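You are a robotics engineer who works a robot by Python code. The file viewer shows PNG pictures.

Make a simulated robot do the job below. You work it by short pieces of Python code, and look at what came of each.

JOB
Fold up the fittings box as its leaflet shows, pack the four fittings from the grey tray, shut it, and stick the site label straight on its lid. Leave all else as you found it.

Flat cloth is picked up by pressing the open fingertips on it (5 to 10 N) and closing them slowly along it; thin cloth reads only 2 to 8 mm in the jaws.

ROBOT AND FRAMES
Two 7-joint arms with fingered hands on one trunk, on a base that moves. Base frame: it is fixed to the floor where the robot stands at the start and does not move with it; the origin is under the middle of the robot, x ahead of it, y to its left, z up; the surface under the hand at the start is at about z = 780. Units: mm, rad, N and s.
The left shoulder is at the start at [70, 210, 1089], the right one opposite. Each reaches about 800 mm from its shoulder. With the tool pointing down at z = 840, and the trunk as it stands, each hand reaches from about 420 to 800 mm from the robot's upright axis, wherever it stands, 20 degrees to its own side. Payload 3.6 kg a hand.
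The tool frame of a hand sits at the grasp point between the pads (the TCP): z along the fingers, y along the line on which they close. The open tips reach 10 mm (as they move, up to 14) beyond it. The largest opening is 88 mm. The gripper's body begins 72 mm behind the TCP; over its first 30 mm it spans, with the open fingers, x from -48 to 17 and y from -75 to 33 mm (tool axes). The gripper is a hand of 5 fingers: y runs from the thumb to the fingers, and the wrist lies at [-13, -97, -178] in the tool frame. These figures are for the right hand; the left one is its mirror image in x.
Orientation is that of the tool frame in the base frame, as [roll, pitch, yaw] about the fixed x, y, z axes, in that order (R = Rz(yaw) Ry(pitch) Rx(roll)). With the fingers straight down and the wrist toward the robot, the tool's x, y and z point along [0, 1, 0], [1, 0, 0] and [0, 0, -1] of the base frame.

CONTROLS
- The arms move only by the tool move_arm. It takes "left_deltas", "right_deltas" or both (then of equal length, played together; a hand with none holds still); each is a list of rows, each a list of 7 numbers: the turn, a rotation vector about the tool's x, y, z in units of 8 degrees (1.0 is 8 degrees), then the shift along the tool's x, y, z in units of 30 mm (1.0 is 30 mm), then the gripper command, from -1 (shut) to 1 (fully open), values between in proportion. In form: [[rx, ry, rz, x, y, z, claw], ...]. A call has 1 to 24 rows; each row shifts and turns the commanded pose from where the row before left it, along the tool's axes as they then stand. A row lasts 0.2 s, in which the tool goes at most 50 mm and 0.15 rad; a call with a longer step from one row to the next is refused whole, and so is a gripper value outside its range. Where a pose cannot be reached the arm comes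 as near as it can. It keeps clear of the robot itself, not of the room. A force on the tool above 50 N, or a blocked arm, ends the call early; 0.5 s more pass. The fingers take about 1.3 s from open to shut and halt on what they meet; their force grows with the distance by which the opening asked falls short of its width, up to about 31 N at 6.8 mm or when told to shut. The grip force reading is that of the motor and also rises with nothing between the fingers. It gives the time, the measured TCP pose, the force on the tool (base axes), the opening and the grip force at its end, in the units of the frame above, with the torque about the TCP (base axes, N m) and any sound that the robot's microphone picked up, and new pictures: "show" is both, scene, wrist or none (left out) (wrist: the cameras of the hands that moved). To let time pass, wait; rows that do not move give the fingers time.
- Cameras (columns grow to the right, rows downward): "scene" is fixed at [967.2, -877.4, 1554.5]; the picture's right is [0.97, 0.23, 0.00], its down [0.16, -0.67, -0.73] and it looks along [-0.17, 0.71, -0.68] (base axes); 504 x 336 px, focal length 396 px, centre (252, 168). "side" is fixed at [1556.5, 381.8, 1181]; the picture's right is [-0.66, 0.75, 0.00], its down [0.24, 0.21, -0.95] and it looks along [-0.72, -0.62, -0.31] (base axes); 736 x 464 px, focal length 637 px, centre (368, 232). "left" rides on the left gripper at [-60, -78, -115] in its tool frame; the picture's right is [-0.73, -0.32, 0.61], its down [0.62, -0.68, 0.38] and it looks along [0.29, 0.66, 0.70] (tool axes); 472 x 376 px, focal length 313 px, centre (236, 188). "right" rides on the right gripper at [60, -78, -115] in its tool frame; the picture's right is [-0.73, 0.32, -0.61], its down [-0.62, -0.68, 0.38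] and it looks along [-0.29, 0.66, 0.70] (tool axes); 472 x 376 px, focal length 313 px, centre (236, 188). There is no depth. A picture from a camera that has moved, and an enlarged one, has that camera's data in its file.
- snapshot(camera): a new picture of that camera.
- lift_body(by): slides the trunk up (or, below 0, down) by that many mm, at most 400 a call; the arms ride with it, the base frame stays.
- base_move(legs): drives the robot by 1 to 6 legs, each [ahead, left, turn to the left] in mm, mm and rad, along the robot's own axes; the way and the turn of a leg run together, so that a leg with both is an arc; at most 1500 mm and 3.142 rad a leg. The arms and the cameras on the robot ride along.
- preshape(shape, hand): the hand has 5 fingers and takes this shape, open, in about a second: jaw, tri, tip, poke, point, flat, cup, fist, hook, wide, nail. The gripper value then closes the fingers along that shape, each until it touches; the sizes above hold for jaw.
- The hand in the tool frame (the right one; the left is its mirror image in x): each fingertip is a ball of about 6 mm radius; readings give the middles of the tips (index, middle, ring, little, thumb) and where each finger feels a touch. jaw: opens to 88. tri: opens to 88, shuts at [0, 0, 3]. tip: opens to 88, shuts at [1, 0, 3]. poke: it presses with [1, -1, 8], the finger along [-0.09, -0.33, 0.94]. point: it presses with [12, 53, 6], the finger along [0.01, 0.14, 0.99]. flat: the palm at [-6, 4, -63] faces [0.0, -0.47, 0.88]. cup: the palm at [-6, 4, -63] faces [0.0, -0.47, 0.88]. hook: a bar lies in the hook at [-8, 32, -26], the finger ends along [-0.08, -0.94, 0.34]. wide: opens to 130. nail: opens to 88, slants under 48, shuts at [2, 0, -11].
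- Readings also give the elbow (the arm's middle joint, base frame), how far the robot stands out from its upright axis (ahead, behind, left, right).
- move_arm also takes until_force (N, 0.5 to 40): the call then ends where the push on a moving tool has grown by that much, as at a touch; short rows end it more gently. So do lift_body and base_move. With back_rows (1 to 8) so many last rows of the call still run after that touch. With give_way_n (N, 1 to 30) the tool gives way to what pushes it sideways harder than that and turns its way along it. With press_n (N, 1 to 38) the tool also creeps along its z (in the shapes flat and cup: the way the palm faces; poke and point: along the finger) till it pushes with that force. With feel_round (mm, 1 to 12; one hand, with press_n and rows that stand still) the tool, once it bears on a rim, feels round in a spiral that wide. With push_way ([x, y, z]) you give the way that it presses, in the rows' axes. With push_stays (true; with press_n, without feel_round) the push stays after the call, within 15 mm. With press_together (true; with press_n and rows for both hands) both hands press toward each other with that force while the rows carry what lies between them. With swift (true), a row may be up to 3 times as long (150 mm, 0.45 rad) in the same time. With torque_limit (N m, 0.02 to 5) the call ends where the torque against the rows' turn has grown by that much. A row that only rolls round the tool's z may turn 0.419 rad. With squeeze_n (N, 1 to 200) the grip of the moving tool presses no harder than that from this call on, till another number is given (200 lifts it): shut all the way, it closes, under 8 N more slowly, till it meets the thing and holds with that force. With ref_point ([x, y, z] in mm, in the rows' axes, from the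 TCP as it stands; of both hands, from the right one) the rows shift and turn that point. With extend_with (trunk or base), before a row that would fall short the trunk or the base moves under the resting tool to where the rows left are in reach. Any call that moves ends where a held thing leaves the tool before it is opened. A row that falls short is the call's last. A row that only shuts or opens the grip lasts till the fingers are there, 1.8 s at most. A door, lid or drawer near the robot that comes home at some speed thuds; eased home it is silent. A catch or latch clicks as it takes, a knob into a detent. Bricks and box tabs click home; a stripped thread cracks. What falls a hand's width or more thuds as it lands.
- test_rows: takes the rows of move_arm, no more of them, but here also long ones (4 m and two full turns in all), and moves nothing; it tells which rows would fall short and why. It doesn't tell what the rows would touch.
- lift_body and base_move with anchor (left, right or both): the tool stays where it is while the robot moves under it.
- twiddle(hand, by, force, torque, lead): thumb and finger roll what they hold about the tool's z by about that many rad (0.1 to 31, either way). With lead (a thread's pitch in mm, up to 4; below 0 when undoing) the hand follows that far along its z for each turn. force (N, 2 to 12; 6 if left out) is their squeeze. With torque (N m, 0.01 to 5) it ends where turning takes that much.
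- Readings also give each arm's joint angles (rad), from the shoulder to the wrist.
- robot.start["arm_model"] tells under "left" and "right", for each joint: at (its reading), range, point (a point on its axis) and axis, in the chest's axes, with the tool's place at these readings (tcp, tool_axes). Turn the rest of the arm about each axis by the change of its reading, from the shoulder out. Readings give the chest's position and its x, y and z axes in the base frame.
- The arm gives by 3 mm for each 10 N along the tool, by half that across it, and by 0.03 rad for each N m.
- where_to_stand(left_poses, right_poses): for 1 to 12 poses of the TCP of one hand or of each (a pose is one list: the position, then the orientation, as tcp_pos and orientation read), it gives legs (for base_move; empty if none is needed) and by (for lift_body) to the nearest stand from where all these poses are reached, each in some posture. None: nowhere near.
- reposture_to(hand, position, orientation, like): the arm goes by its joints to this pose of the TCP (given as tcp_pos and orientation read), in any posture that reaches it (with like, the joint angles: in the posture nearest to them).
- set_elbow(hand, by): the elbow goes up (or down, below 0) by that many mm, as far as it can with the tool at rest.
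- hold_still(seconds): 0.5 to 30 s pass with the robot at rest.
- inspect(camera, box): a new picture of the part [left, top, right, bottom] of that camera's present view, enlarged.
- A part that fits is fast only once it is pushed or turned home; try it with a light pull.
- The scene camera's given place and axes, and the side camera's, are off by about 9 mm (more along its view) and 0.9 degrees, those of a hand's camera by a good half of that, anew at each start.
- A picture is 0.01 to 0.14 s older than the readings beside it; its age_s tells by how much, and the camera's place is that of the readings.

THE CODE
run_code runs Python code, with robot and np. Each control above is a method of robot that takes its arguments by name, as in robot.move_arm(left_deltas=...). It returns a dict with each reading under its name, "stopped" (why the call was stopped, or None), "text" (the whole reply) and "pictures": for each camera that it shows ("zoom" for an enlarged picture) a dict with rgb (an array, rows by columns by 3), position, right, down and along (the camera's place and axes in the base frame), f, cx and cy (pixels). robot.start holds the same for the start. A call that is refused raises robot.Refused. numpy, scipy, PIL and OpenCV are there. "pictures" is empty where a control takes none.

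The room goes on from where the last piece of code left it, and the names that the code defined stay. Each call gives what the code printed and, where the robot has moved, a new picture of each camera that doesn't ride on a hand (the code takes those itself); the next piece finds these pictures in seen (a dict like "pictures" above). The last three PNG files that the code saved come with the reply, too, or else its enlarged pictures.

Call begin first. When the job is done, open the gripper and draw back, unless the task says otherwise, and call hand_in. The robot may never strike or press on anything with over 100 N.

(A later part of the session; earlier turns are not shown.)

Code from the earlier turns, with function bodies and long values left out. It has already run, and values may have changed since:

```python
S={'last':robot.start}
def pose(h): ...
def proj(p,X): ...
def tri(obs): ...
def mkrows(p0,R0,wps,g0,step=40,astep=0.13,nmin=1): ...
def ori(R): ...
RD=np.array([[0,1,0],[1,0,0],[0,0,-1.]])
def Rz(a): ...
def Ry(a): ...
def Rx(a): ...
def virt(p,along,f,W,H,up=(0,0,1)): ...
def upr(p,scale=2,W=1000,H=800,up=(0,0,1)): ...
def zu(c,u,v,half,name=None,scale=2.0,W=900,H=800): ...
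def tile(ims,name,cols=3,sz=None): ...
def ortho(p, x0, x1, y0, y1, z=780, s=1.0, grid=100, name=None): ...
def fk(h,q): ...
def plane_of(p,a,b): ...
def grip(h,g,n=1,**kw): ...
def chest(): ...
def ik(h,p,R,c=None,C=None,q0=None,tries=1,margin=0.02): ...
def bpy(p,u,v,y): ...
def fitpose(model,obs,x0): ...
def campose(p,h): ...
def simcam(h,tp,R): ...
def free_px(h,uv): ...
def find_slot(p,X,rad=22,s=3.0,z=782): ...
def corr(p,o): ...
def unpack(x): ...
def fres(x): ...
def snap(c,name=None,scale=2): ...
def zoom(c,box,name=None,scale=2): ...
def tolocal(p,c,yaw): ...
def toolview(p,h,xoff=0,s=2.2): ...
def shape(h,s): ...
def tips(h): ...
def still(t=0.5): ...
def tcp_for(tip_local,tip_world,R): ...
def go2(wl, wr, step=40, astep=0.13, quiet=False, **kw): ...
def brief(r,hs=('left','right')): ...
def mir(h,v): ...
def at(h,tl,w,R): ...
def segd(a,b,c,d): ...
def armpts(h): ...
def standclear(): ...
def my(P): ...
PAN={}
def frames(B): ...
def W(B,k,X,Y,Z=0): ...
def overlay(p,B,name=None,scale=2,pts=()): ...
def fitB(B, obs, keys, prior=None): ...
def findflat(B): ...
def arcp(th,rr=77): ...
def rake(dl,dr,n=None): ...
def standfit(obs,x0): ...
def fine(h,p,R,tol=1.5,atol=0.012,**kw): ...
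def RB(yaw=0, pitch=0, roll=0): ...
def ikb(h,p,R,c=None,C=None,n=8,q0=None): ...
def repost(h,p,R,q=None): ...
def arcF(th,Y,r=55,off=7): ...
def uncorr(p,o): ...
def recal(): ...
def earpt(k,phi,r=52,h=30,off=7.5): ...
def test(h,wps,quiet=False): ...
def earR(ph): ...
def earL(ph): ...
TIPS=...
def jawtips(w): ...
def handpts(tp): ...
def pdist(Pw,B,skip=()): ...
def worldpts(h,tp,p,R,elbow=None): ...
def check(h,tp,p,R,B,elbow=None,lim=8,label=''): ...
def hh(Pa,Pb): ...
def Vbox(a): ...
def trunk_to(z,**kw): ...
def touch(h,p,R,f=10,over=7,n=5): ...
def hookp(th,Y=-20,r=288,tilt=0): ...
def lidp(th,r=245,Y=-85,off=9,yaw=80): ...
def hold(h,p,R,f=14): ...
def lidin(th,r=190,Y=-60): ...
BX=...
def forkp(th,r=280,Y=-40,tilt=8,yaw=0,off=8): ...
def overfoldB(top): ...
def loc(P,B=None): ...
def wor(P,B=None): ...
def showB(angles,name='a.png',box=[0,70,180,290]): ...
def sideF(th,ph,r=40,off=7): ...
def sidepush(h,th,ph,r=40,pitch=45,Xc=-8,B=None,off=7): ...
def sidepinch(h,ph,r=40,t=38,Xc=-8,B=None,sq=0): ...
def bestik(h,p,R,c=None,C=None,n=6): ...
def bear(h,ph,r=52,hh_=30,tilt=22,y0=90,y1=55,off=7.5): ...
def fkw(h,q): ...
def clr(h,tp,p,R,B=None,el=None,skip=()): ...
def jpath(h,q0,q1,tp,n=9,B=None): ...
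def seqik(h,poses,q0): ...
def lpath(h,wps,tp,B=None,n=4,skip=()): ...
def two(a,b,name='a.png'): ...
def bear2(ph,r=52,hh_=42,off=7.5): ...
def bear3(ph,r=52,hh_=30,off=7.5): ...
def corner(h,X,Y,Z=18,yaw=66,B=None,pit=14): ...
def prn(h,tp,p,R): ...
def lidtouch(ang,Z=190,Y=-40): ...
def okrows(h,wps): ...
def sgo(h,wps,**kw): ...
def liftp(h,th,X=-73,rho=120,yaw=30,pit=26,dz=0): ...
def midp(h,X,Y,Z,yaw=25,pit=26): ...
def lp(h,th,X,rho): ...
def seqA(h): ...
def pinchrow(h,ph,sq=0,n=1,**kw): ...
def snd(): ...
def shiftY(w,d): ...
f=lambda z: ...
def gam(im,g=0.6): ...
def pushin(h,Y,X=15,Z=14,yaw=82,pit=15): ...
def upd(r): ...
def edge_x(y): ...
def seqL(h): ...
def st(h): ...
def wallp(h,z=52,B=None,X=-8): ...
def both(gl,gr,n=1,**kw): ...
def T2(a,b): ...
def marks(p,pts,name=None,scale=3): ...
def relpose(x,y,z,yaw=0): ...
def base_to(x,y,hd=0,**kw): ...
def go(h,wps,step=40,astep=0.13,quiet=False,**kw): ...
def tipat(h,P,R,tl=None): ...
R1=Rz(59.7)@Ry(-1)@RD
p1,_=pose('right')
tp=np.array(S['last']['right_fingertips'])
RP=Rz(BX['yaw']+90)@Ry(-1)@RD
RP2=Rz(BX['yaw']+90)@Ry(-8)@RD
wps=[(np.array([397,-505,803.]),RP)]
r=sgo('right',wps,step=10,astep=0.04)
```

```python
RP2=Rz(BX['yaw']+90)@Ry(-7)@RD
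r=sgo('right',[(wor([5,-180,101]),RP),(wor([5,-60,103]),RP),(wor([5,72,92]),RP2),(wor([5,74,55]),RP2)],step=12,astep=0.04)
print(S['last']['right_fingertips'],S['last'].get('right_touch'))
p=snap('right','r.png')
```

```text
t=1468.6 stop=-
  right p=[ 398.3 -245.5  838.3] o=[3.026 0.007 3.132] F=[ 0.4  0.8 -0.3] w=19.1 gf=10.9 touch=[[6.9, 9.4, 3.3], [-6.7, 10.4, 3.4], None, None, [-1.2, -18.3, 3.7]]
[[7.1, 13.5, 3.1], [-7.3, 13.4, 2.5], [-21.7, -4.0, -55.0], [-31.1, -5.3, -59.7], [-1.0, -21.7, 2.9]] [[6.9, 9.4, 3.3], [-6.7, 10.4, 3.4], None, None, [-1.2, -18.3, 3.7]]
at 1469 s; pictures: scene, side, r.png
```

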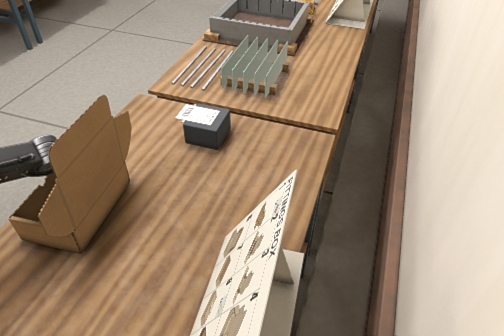

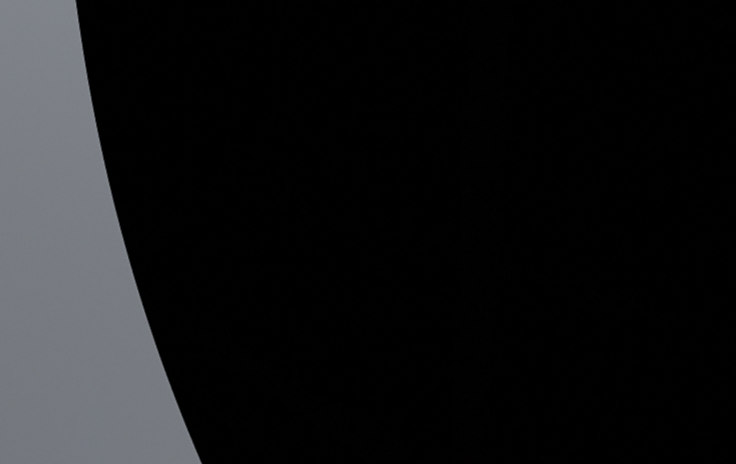

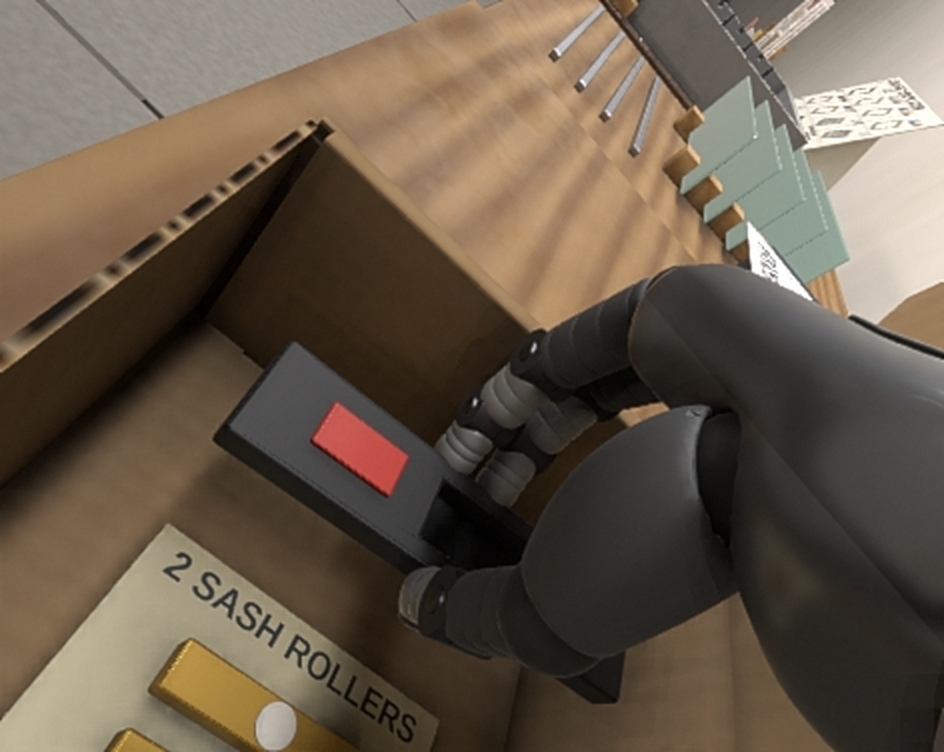

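```python
r=go('right',[(wor([5,76,8]),RP2)],step=4,until_force=2.5)
print(loc(pose('right')[0]),S['last'].get('right_touch'))
p=snap('right','r.png')
```

```text
t=1471.6 stop=stopped in row 13 (right hand): the force on the tool changed by as much as was asked; the commanded pose now 
  right p=[ 395.9 -242.6  800. ] o=[3.021 0.003 3.129] F=[0.4 0.8 0.1] w=18.5 gf=11.5 touch=[[7.1, 9.5, 3.4], [-6.4, 8.1, 2.6], None, None, [-0.3, -18.7, 3.1]]
[ 3.233 76.453 18.5  ] [[7.1, 9.5, 3.4], [-6.4, 8.1, 2.6], None, None, [-0.3, -18.7, 3.1]]
at 1472 s; pictures: scene, side, r.png
```

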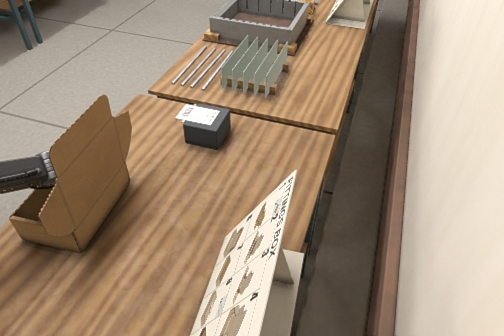

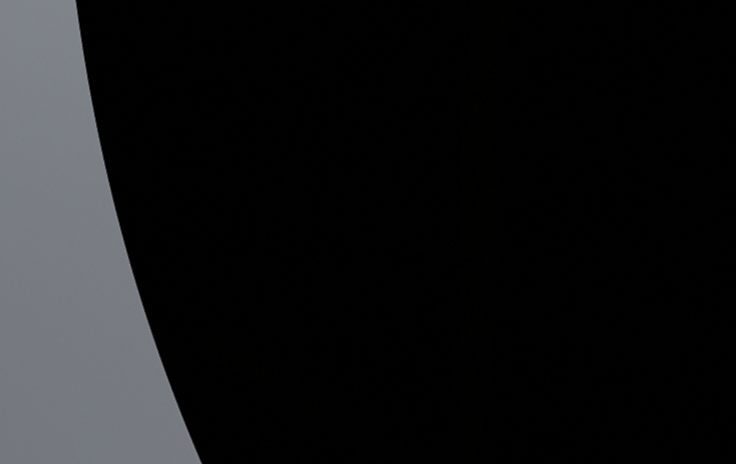

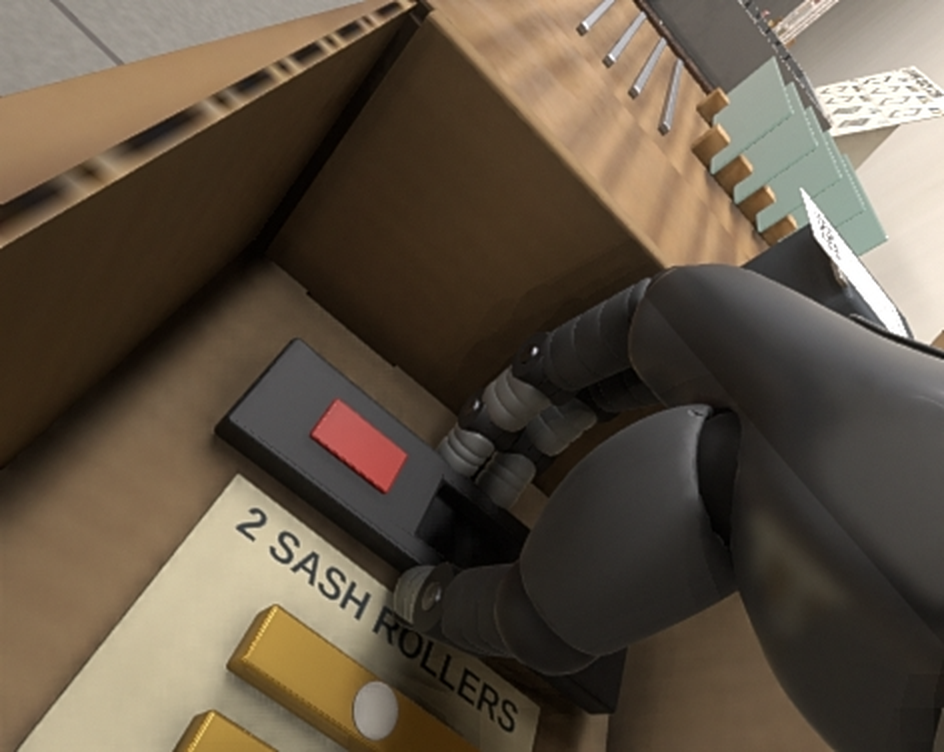

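```python
r=go('right',[(wor([4,80,18]),RP2),(wor([4,80,10]),RP2)],step=1.5,until_force=3.5)
print(loc(pose('right')[0]),S['last'].get('right_touch'))
r=grip('right',-0.25,4)
print(S['last']['right_fingertips'],S['last'].get('right_touch'),S['last']['right_force'])
p=snap('right','r.png')
```

```text
t=1473.3 stop=stopped in row 6 (right hand): the force on the tool changed by as much as was asked; the commanded pose now l
  right p=[ 396.7 -239.8  799. ] o=[ 3.016 -0.01   3.13 ] F=[ 0.1 -0.9  0.4] w=18.5 gf=11.1 touch=[[6.7, 9.0, 2.8], [-6.9, 8.5, 3.5], None, None, [-1.6, -19.2, 3.0]]
[ 3.994 79.263 17.5  ] [[6.7, 9.0, 2.8], [-6.9, 8.5, 3.5], None, None, [-1.6, -19.2, 3.0]]
[[6.5, 22.2, 3.9], [-7.5, 22.1, 3.1], [-21.0, -5.3, -46.2], [-30.7, -6.8, -51.8], [-0.3, -23.0, 3.1]] None [0.0, -0.4, 0.9]
at 1475 s; pictures: scene, side, r.png
```

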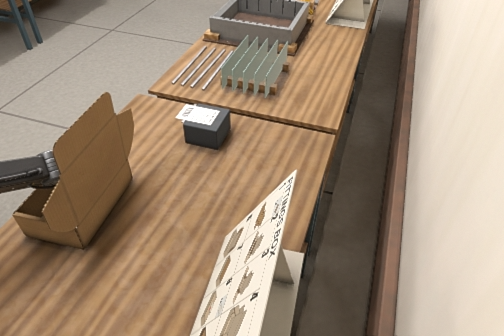

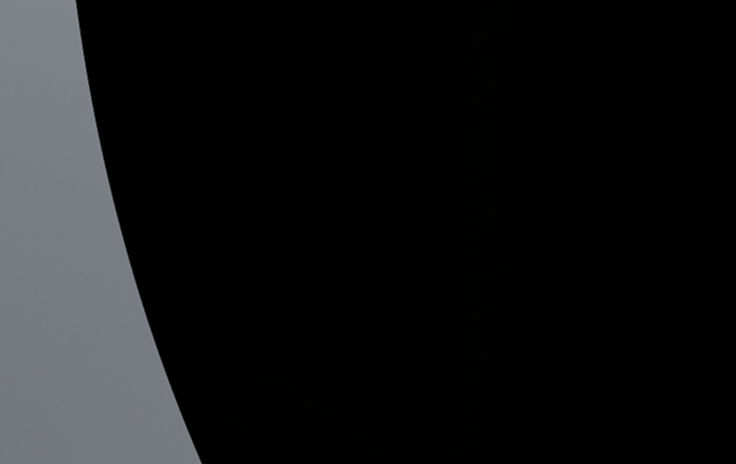

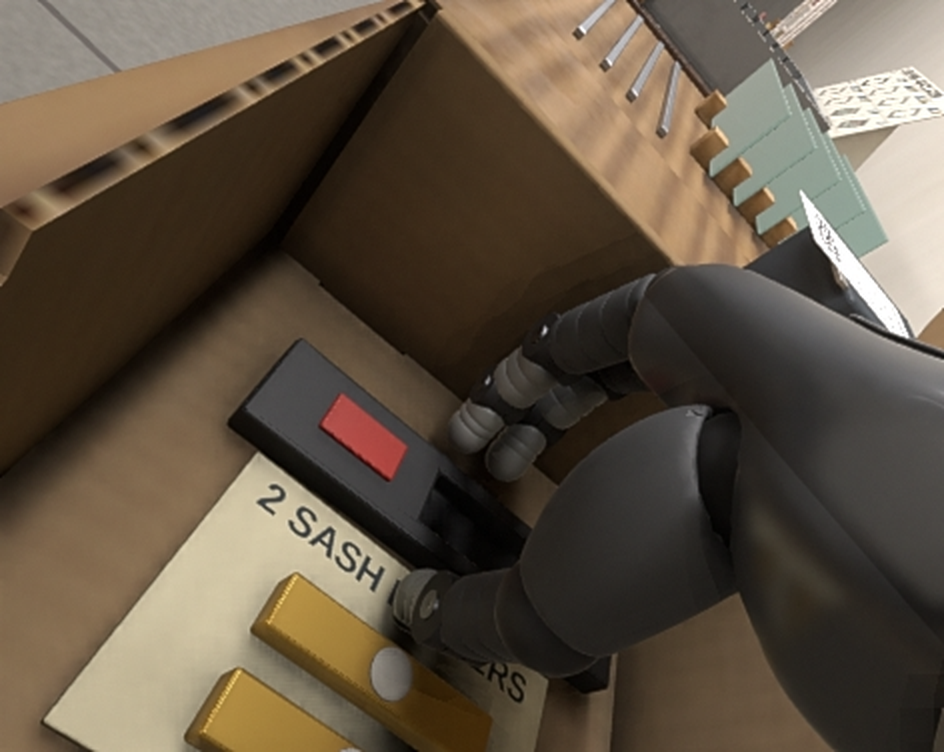

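```python
r=sgo('right',[(wor([4,76,35]),RP2),(wor([0,60,130]),RP2),(wor([-20,30,200]),RP)],step=14)
p=snap('right','r.png')
```

```text
t=1478.9 stop=-
  right p=[ 370.2 -287.3  981.8] o=[3.127 0.003 3.116] F=[-0.2  0.3 -0.3] w=32.6 gf=0.1
at 1479 s; pictures: scene, side, r.png
```

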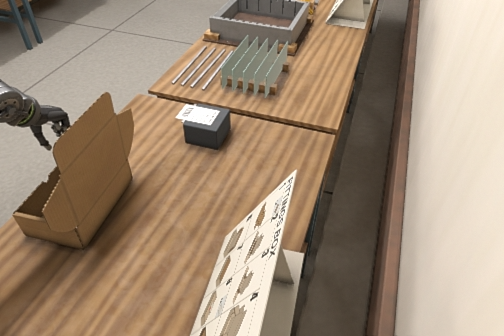

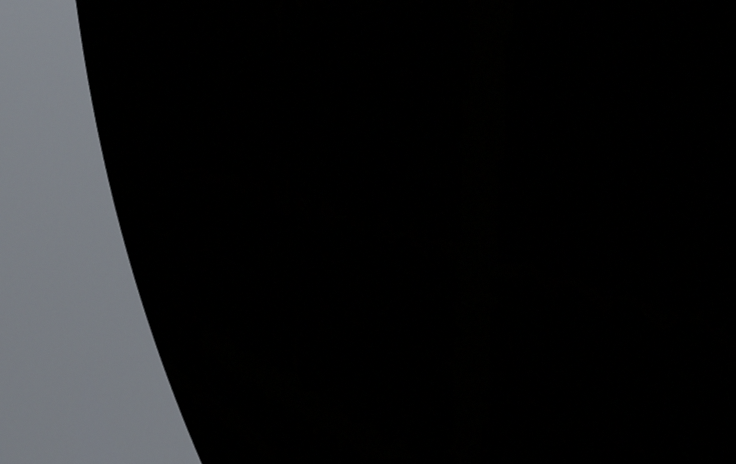

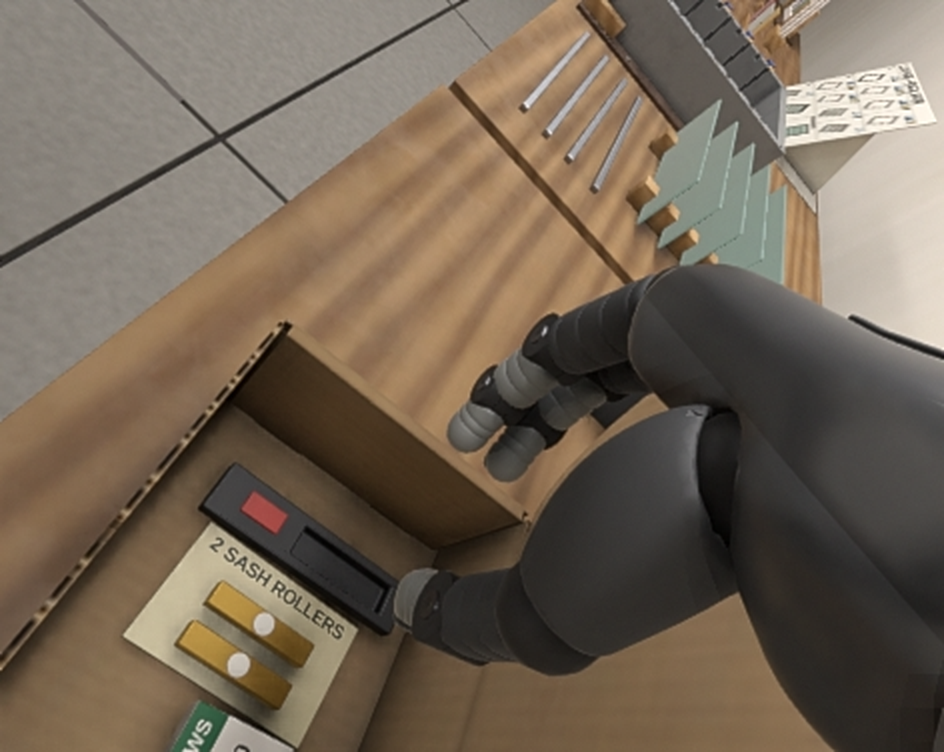

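```python
Rv=Rz(75)@Ry(12)@RD
r=sgo('right',[(wor([-60,-120,260]),Rv)],step=30)
pr=snap('right'); ps=snap('scene')
overlay(pr,BX,'a.png'); overlay(ps,BX,'b.png',scale=3)
print(PAN.keys() if isinstance(PAN,dict) else type(PAN))
for k,v in PAN.items(): print(k,v)
```

```text
t=1480.6 stop=-
  right p=[ 332.  -438.5 1040.6] o=[-2.937  0.001  2.886] F=[-0.2  0.   0.3] w=32.6 gf=0.1
dict_keys(['base', 'F', 'B', 'lid', 'tuck', 'eFL', 'eBL', 'dL', 'SL', 'sL', 'IL', 'eFR', 'eBR', 'dR', 'SR', 'sR', 'IR'])
base (None, None, None, [(-79, -123), (-79, 123), (79, 123), (79, -123)])
F ('base', (-79, 0), (0, 1, 0), [(-79, -120), (-156, -120), (-156, -10), (-146, 0), (-156, 10), (-156, 120), (-79, 120)])
B ('base', (79, 0), (0, -1, 0), [(79, -120), (156.5, -120), (156.5, 120), (79, 120)])
lid ('B', (156.5, 0), (0, -1, 0), [(156.5, -112), (310.5, -112), (310.5, 112), (156.5, 112)])
tuck ('lid', (310.5, 0), (0, -1, 0), [(310.5, -108), (362, -108), (376, -102), (382, -88), (382, 88), (376, 102), (362, 108), (310.5, 108)])
eFL ('F', (0, 120), (1, 0, 0), [(-82, 120), (-82, 191), (-85, 194), (-139, 194), (-151, 169), (-155, 120)])
eBL ('B', (0, 120), (1, 0, 0), [(82, 120), (82, 191), (85, 194), (139, 194), (151, 169), (155, 120)])
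dL ('lid', (0, 112), (1, 0, 0), [(160, 112), (162, 125), (175, 145), (198, 164), (224, 180.5), (280, 180.5), (304, 112)])
SL ('base', (0, 123), (1, 0, 0), [(-80, 123), (-80, 201), (80, 201), (80, 123)])
sL ('SL', (0, 201), (1, 0, 0), [(-76, 201), (-76, 207), (76, 207), (76, 201)])
IL ('sL', (0, 207), (1, 0, 0), [(-76, 207), (-73, 283), (-57, 283), (-56, 286), (-28, 286), (-27, 283), (27, 283), (28, 286), (56, 286), (57, 283), (73, 283), (76, 207)])
eFR ('F', (0, -120), (-1, 0, 0), [(-82, -120), (-82, -191), (-85, -194), (-139, -194), (-151, -169), (-155, -120)])
eBR ('B', (0, -120), (-1, 0, 0), [(82, -120), (82, -191), (85, -194), (139, -194), (151, -169), (155, -120)])
dR ('lid', (0, -112), (-1, 0, 0), [(160, -112), (162, -125), (175, -145), (198, -164), (224, -180.5), (280, -180.5), (304, -112)])
SR ('base', (0, -123), (-1, 0, 0), [(-80, -123), (-80, -201), (80, -201), (80, -123)])
sR ('SR', (0, -201), (-1, 0, 0), [(-76, -201), (-76, -207), (76, -207), (76, -201)])
IR ('sR', (0, -207), (-1, 0, 0), [(-76, -207), (-73, -283), (-57, -283), (-56, -286), (-28, -286), (-27, -283), (27, -283), (28, -286), (56, -286), (57, -283), (73, -283), (76, -207)])
at 1481 s; pictures: scene, side, a.png, b.png
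```

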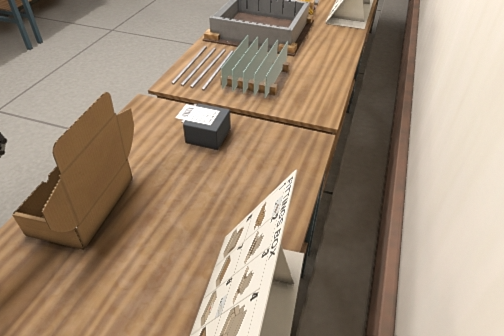

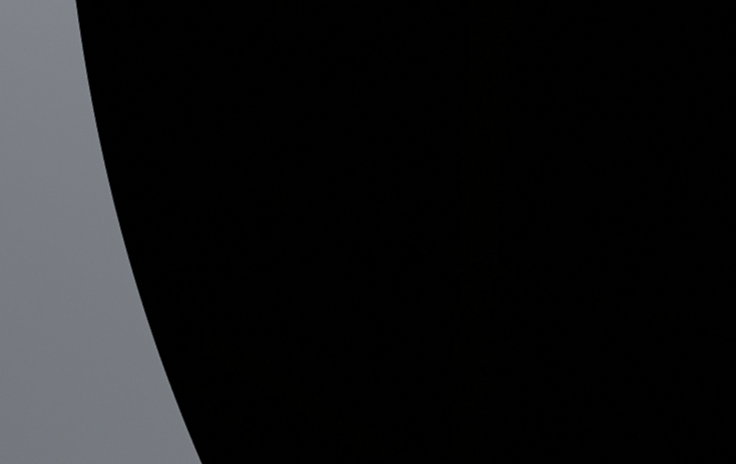

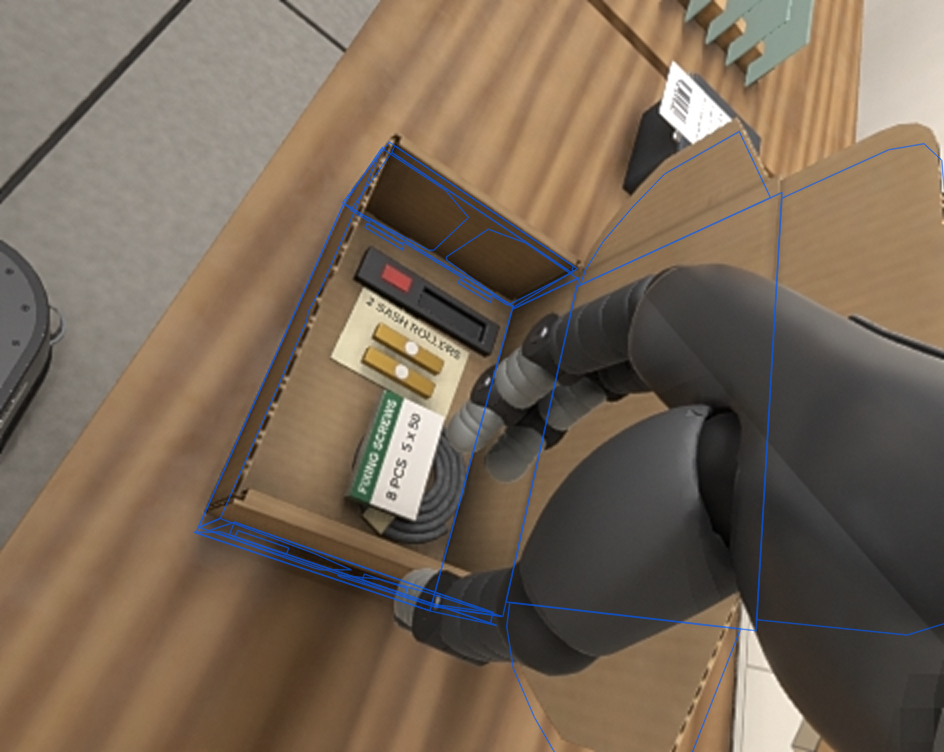

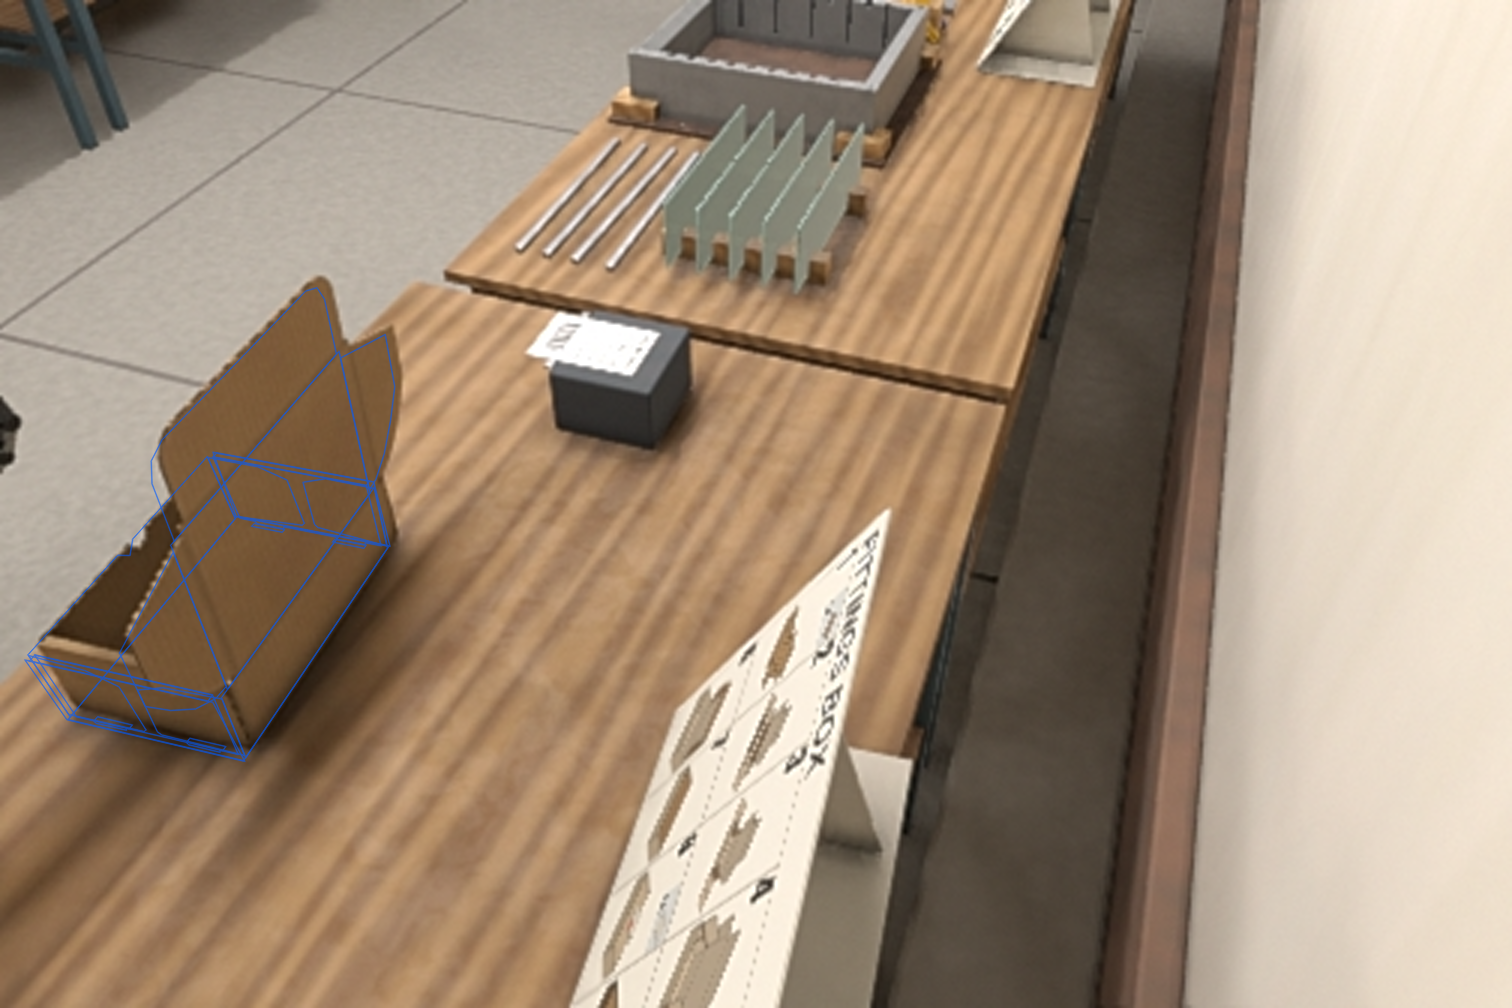

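```python
z1=zoom('right',[80,50,330,330],'a.png',scale=2)
Rl=Rz(0)@Ry(-22)@RD
wps=[(np.array([340,-620,1060.]),Rz(40)@RD),(np.array([600,-660,1030.]),Rl)]
print(okrows('right',wps)[0]); lpath('right',wps,np.array(S['last']['right_fingertips']),BX)
r=sgo('right',wps,step=35)
pl=snap('right','b.png')
```

```text
True
[('tuck', 111, 13, 252), ('dR', 134, 0, 232)]
t=1484.0 stop=-
  right p=[ 600.8 -662.8 1028.9] o=[ 2.762 -0.002  1.571] F=[-0.5  0.5 -0.1] w=32.6 gf=0.1
at 1484 s; pictures: scene, side, a.png, b.png
```

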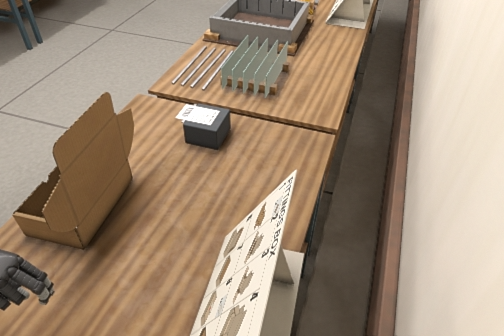

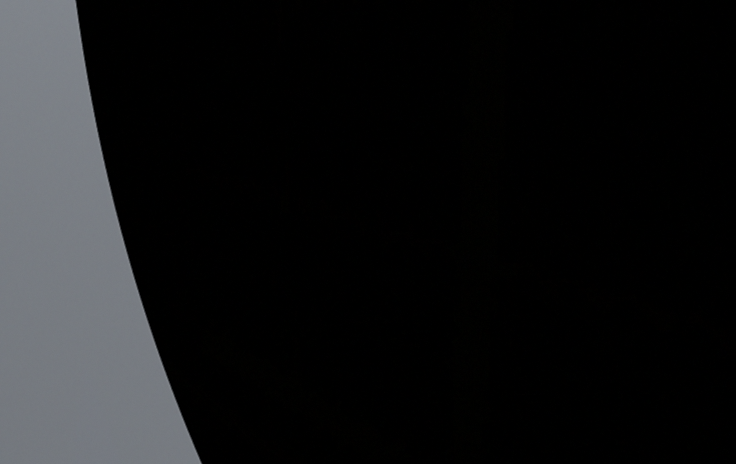

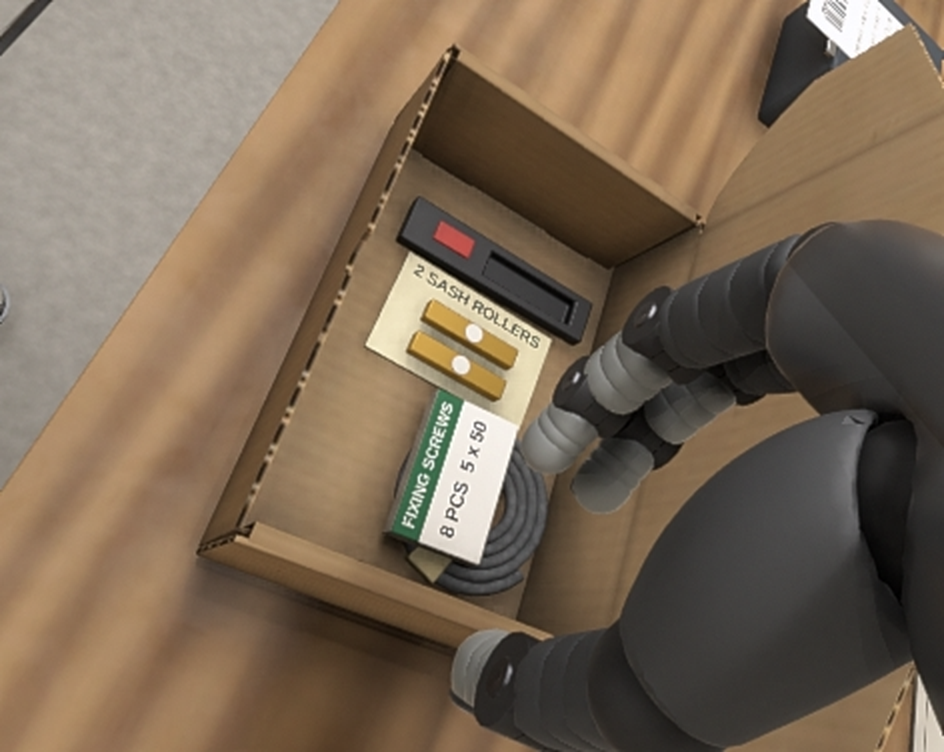

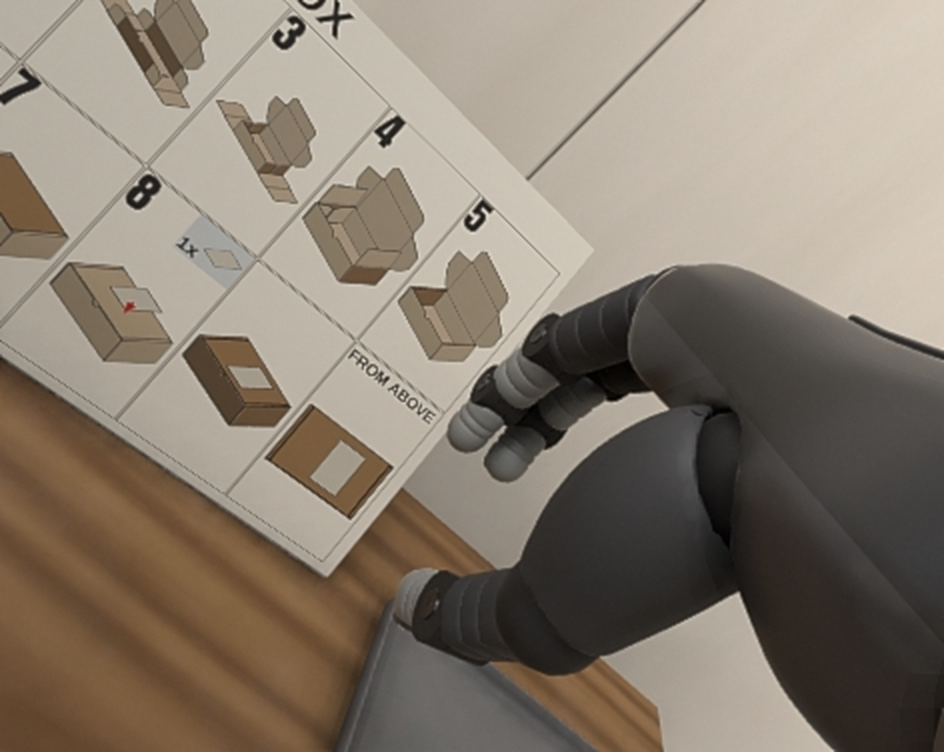

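```python
import cv2
from PIL import Image
def rect(p,O,ex,ey,w,h,s=4.):
    xs=np.arange(int(w*s))/s; ys=np.arange(int(h*s))/s
    X=O[None,None,:]+xs[None,:,None]*ex[None,None,:]+ys[:,None,None]*ey[None,None,:]
    D=X-np.array(p['position']); zz=D@np.array(p['along'])
    u=(p['f']*(D@np.array(p['right']))/zz+p['cx']).astype(np.float32); v=(p['f']*(D@np.array(p['down']))/zz+p['cy']).astype(np.float32)
    return cv2.remap(p['rgb'],u-0.5,v-0.5,cv2.INTER_CUBIC)
z2=zoom('right',[110,160,240,290])
z3=zoom('right',[0,90,170,230])
ex=np.array([-0.009,-1,0.]); ey=np.array([-144,1.2,-262.]); ey/=np.linalg.norm(ey)
T0=np.array([932,-320,1042.])
im=rect(z2,T0+ex*310+ey*150,ex,ey,120,150,7); Image.fromarray(im).save('a.png')
im=rect(z3,T0+ex*150+ey*150,ex,ey,200,150,5); Image.fromarray(im).save('b.png')
```

```text
at 1484 s; pictures: a.png, b.png
```

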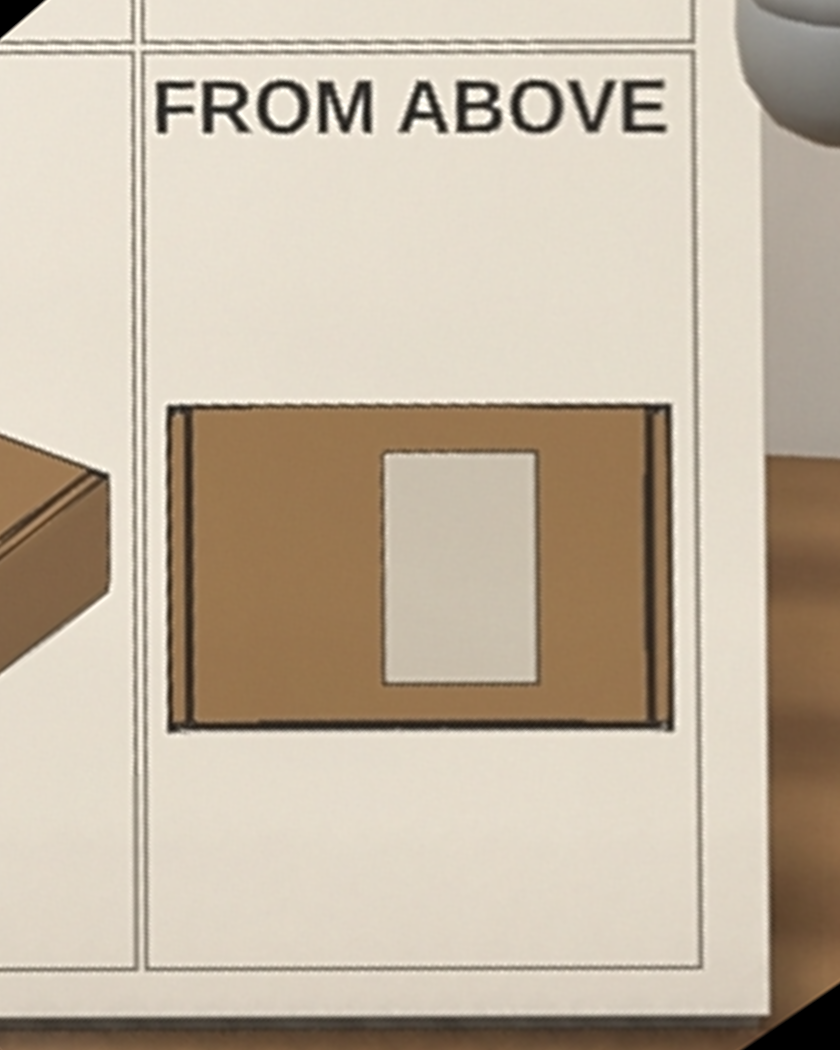

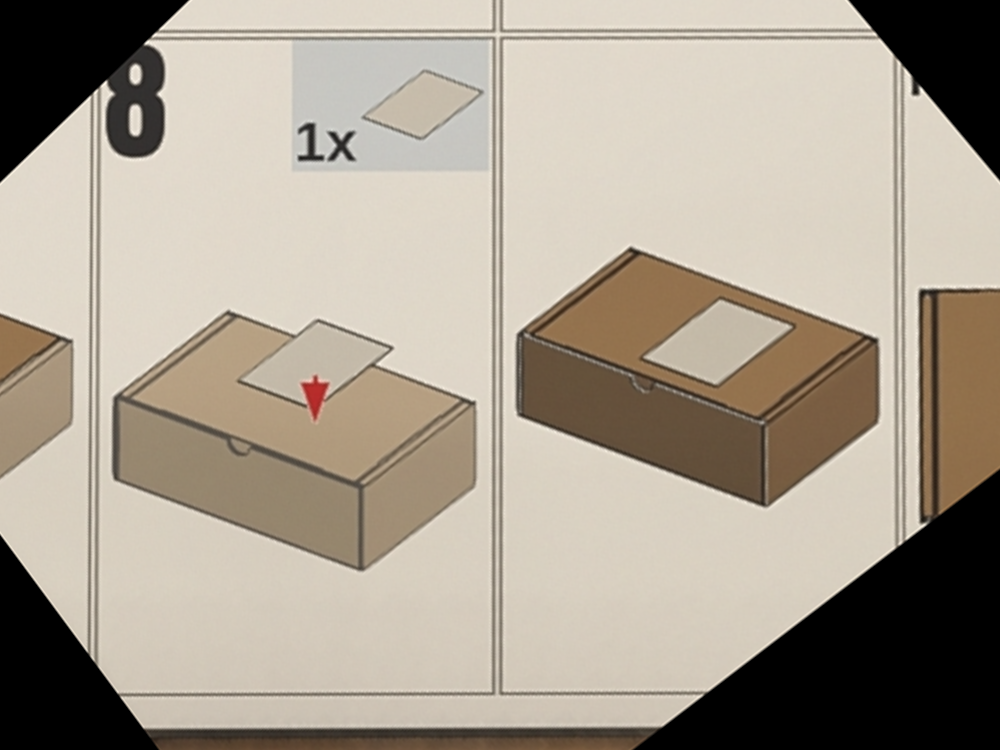

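```python
obs=[(z1,'base',(-80,-124),(199/2,552/2)),(z1,'SR',(-80,-201),(236/2,534/2)),(z1,'F',(-156,120),(452/2,46/2)),(z1,'IL',(76,207),(700/2,226/2)),(z1,'base',(79,116),(612/2,268/2)),(z1,'dL',(280,180.5),(913/2,27/2)),
(ps,'base',(80,-123),(250/3,752/3)),(ps,'B',(156.5,-120),(228/3,683/3)),(ps,'dL',(280,180.5),(393/3,325/3))]
B2=fitB(BX,obs,['x','y','yaw','B','F'])
print(B2)
overlay(z1,B2,'a.png'); overlay(ps,B2,'b.png',scale=3)
```

```text
{'x': 393.8, 'y': -306.1, 'yaw': -1.8, 'B': 88.0, 'F': 87.5} res mm [-1.7 -1.2 -0.7  1.8 -0.2  0.2 -1.  -4.2  2.9  3.6  1.7 -0.7  1.6 -2.4 -0.4  1.4 -1.   1.5]
{'x': 393.8, 'y': -306.1, 'z': 781.5, 'yaw': -1.8, 'pitch': 0, 'roll': 0, 'F': 87.5, 'eFR': 89, 'eFL': 88, 'B': 88.0, 'lid': 0, 'eBR': 89, 'eBL': 88, 'SL': 88, 'sL': 92, 'IL': 90, 'SR': 88, 'sR': 92, 'IR': 90}
at 1484 s; pictures: a.png, b.png
```

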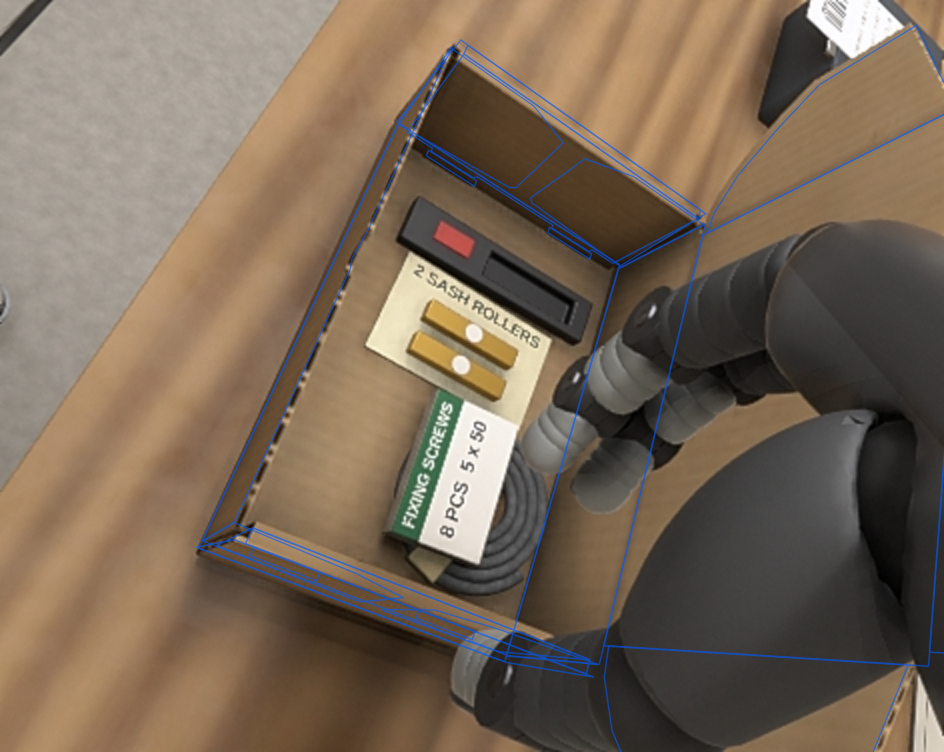

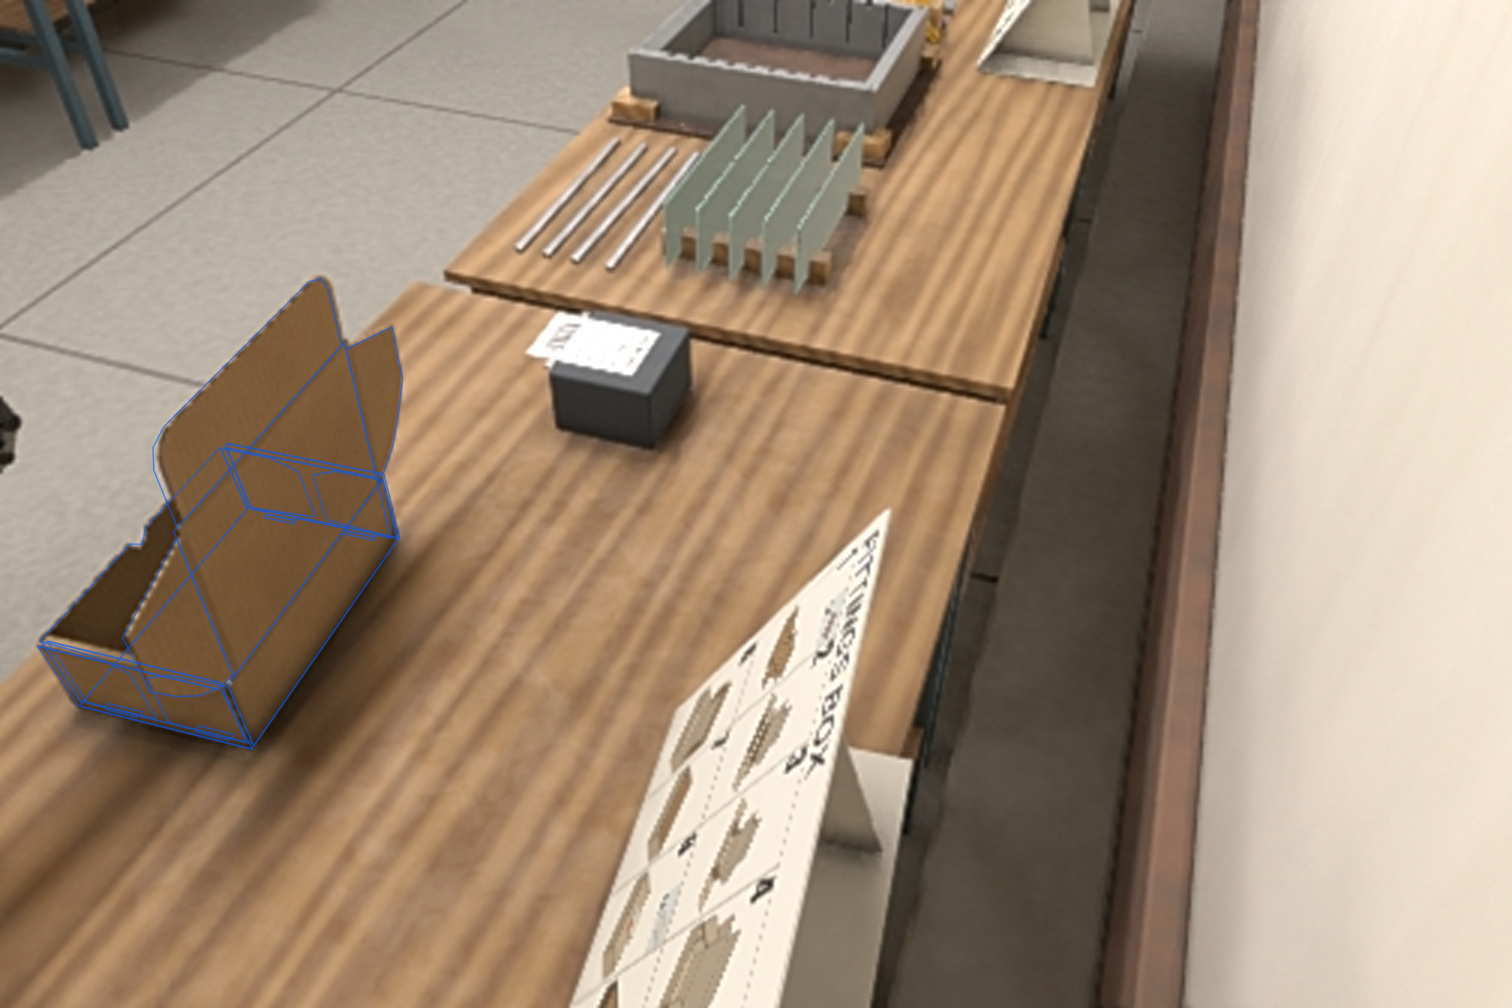

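```python
BX=B2
def dustT(h,th,Bv,lv,gam=20,o=14,X=248,r=6.5,B0=None):
    B=dict(BX if B0 is None else B0); B['B']=Bv; B['lid']=lv
    k='dL' if h=='left' else 'dR'; s=1 if h=='left' else -1   # outward sign
    B[k]=th
    Rb=Rz(B['yaw']); g=np.radians(gam)
    u=Rb@np.array([np.cos(g),-s*np.sin(g),0]); n=Rb@np.array([-np.sin(g),-s*np.cos(g),0])
    t0=90-gam
    if th<=t0:
        E=W(B,k,X,s*180.5,-1); return E-r*n+o*(u+np.array([0,0,-1.]))
    rho=68.5-o-6*np.radians(th-t0)
    return W(B,k,X-o,s*(112+rho),-(1+r))
def dustP(h,th,Bv,lv,gam=20,pit=45,dy=0,dx=0,**kw):
    s=1 if h=='left' else -1
    T=dustT(h,th,Bv,lv,gam,**kw)+Rz(BX['yaw'])@np.array([dx,s*dy,0])
    return tipat(h,T,RB(-s*gam,pit))
stroke=[(0,88,0),(5,90,4),(15,91,5),(30,90,3),(45,89,1),(60,88,0),(70,87,0),(85,84,0),(100,82,0),(112,82,-3),(124,82,-7)]
for a in stroke: print(a,loc(dustT('right',*a)).round(1),loc(dustT('left',*a)).round(1))
for bx in (-250,-180):
  c=np.array([bx,-290,1227.]);C=Rz(-1.8)
  for h in ('left','right'):
    for a in (stroke[0],stroke[-1]):
        p_,R_=dustP(h,*a); L=ikb(h,p_,R_,c=c,C=C,n=5)
        print(bx,h,a,p_.round(0),[(e,m,q.round(2).tolist(),el.round(0).tolist()) for e,m,q,el in L[:2]])
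```

```text
(0, 88, 0) [ 101.3 -181.8  154.9] [101.3 181.8 154.9]
(5, 90, 4) [  83.  -181.6  154.4] [ 83.  181.6 154.4]
(15, 91, 5) [  66.8 -179.7  152.7] [ 66.8 179.7 152.7]
(30, 90, 3) [  56.3 -173.1  153.1] [ 56.3 173.1 153.1]
(45, 89, 1) [  48.  -162.5  155. ] [ 48.  162.5 155. ]
(60, 88, 0) [  41.5 -148.4  156.9] [ 41.5 148.4 156.9]
(70, 87, 0) [  39.3 -137.7  158.1] [ 39.3 137.7 158.1]
(85, 84, 0) [  43.4 -124.1  159.6] [ 43.4 124.1 159.6]
(100, 82, 0) [  49.2 -110.5  160.7] [ 49.2 110.5 160.7]
(112, 82, -3) [  56.2 -100.2  162.2] [ 56.2 100.2 162.2]
(124, 82, -7) [ 66.7 -90.9 163.2] [ 66.7  90.9 163.2]
-250 left (0, 88, 0) [ 470. -103.  899.] [(0.0, 0.96, [0.73, 0.56, -0.89, 1.05, 0.58, 0.08, 0.32], [23.0, 56.0, 1037.0]), (0.0, 0.95, [0.71, 0.55, -0.85, 1.05, 0.32, 0.08, 0.55], [22.0, 54.0, 1033.0])]
-250 left (124, 82, -7) [ 433. -193.  907.] [(0.0, 0.84, [0.57, 0.44, -0.75, 1.33, -0.33, -0.19, 1.03], [-0.0, 26.0, 998.0]), (0.0, 0.84, [0.56, 0.44, -0.73, 1.33, -0.3, -0.19, 0.98], [-1.0, 25.0, 997.0])]
-250 right (0, 88, 0) [ 457. -514.  899.] [(0.0, 0.93, [0.7, 0.53, -0.82, 1.06, 0.2, 0.06, 0.64], [-1.0, -644.0, 1029.0]), (0.0, 0.93, [0.7, 0.53, -0.84, 1.06, 0.33, 0.06, 0.52], [-0.0, -645.0, 1031.0])]
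-250 right (124, 82, -7) [ 425. -422.  907.] [(0.0, 0.85, [0.59, 0.44, -0.79, 1.32, -0.43, -0.21, 1.16], [-17.0, -621.0, 1002.0]), (0.0, 0.83, [0.57, 0.43, -0.76, 1.32, -0.37, -0.21, 1.07], [-19.0, -617.0, 998.0])]
-180 left (0, 88, 0) [ 470. -103.  899.] [(0.0, 1.03, [0.4, 0.63, -0.61, 1.44, 0.13, -0.08, 0.61], [23.0, 82.0, 1000.0]), (0.0, 1.03, [0.4, 0.63, -0.6, 1.44, 0.15, -0.08, 0.59], [23.0, 82.0, 1000.0])]
-180 left (124, 82, -7) [ 433. -193.  907.] [(0.0, 0.86, [0.43, 0.6, -0.82, 1.65, -0.54, -0.37, 1.28], [28.0, 71.0, 995.0]), (0.0, 0.86, [0.41, 0.59, -0.79, 1.65, -0.51, -0.36, 1.24], [25.0, 68.0, 992.0])]
-180 right (0, 88, 0) [ 457. -514.  899.] [(0.0, 1.04, [0.42, 0.64, -0.65, 1.44, -0.18, -0.08, 0.95], [2.0, -676.0, 1004.0]), (0.0, 1.04, [0.42, 0.64, -0.64, 1.44, -0.11, -0.08, 0.87], [1.0, -675.0, 1003.0])]
-180 right (124, 82, -7) [ 425. -422.  907.] [(0.0, 0.87, [0.58, 0.68, -1.05, 1.65, -0.69, -0.46, 1.6], [27.0, -681.0, 1023.0]), (0.0, 0.87, [0.46, 0.62, -0.87, 1.65, -0.58, -0.39, 1.36], [10.0, -666.0, 1001.0])]
at 1484 s; pictures: none, as the robot has not moved
```

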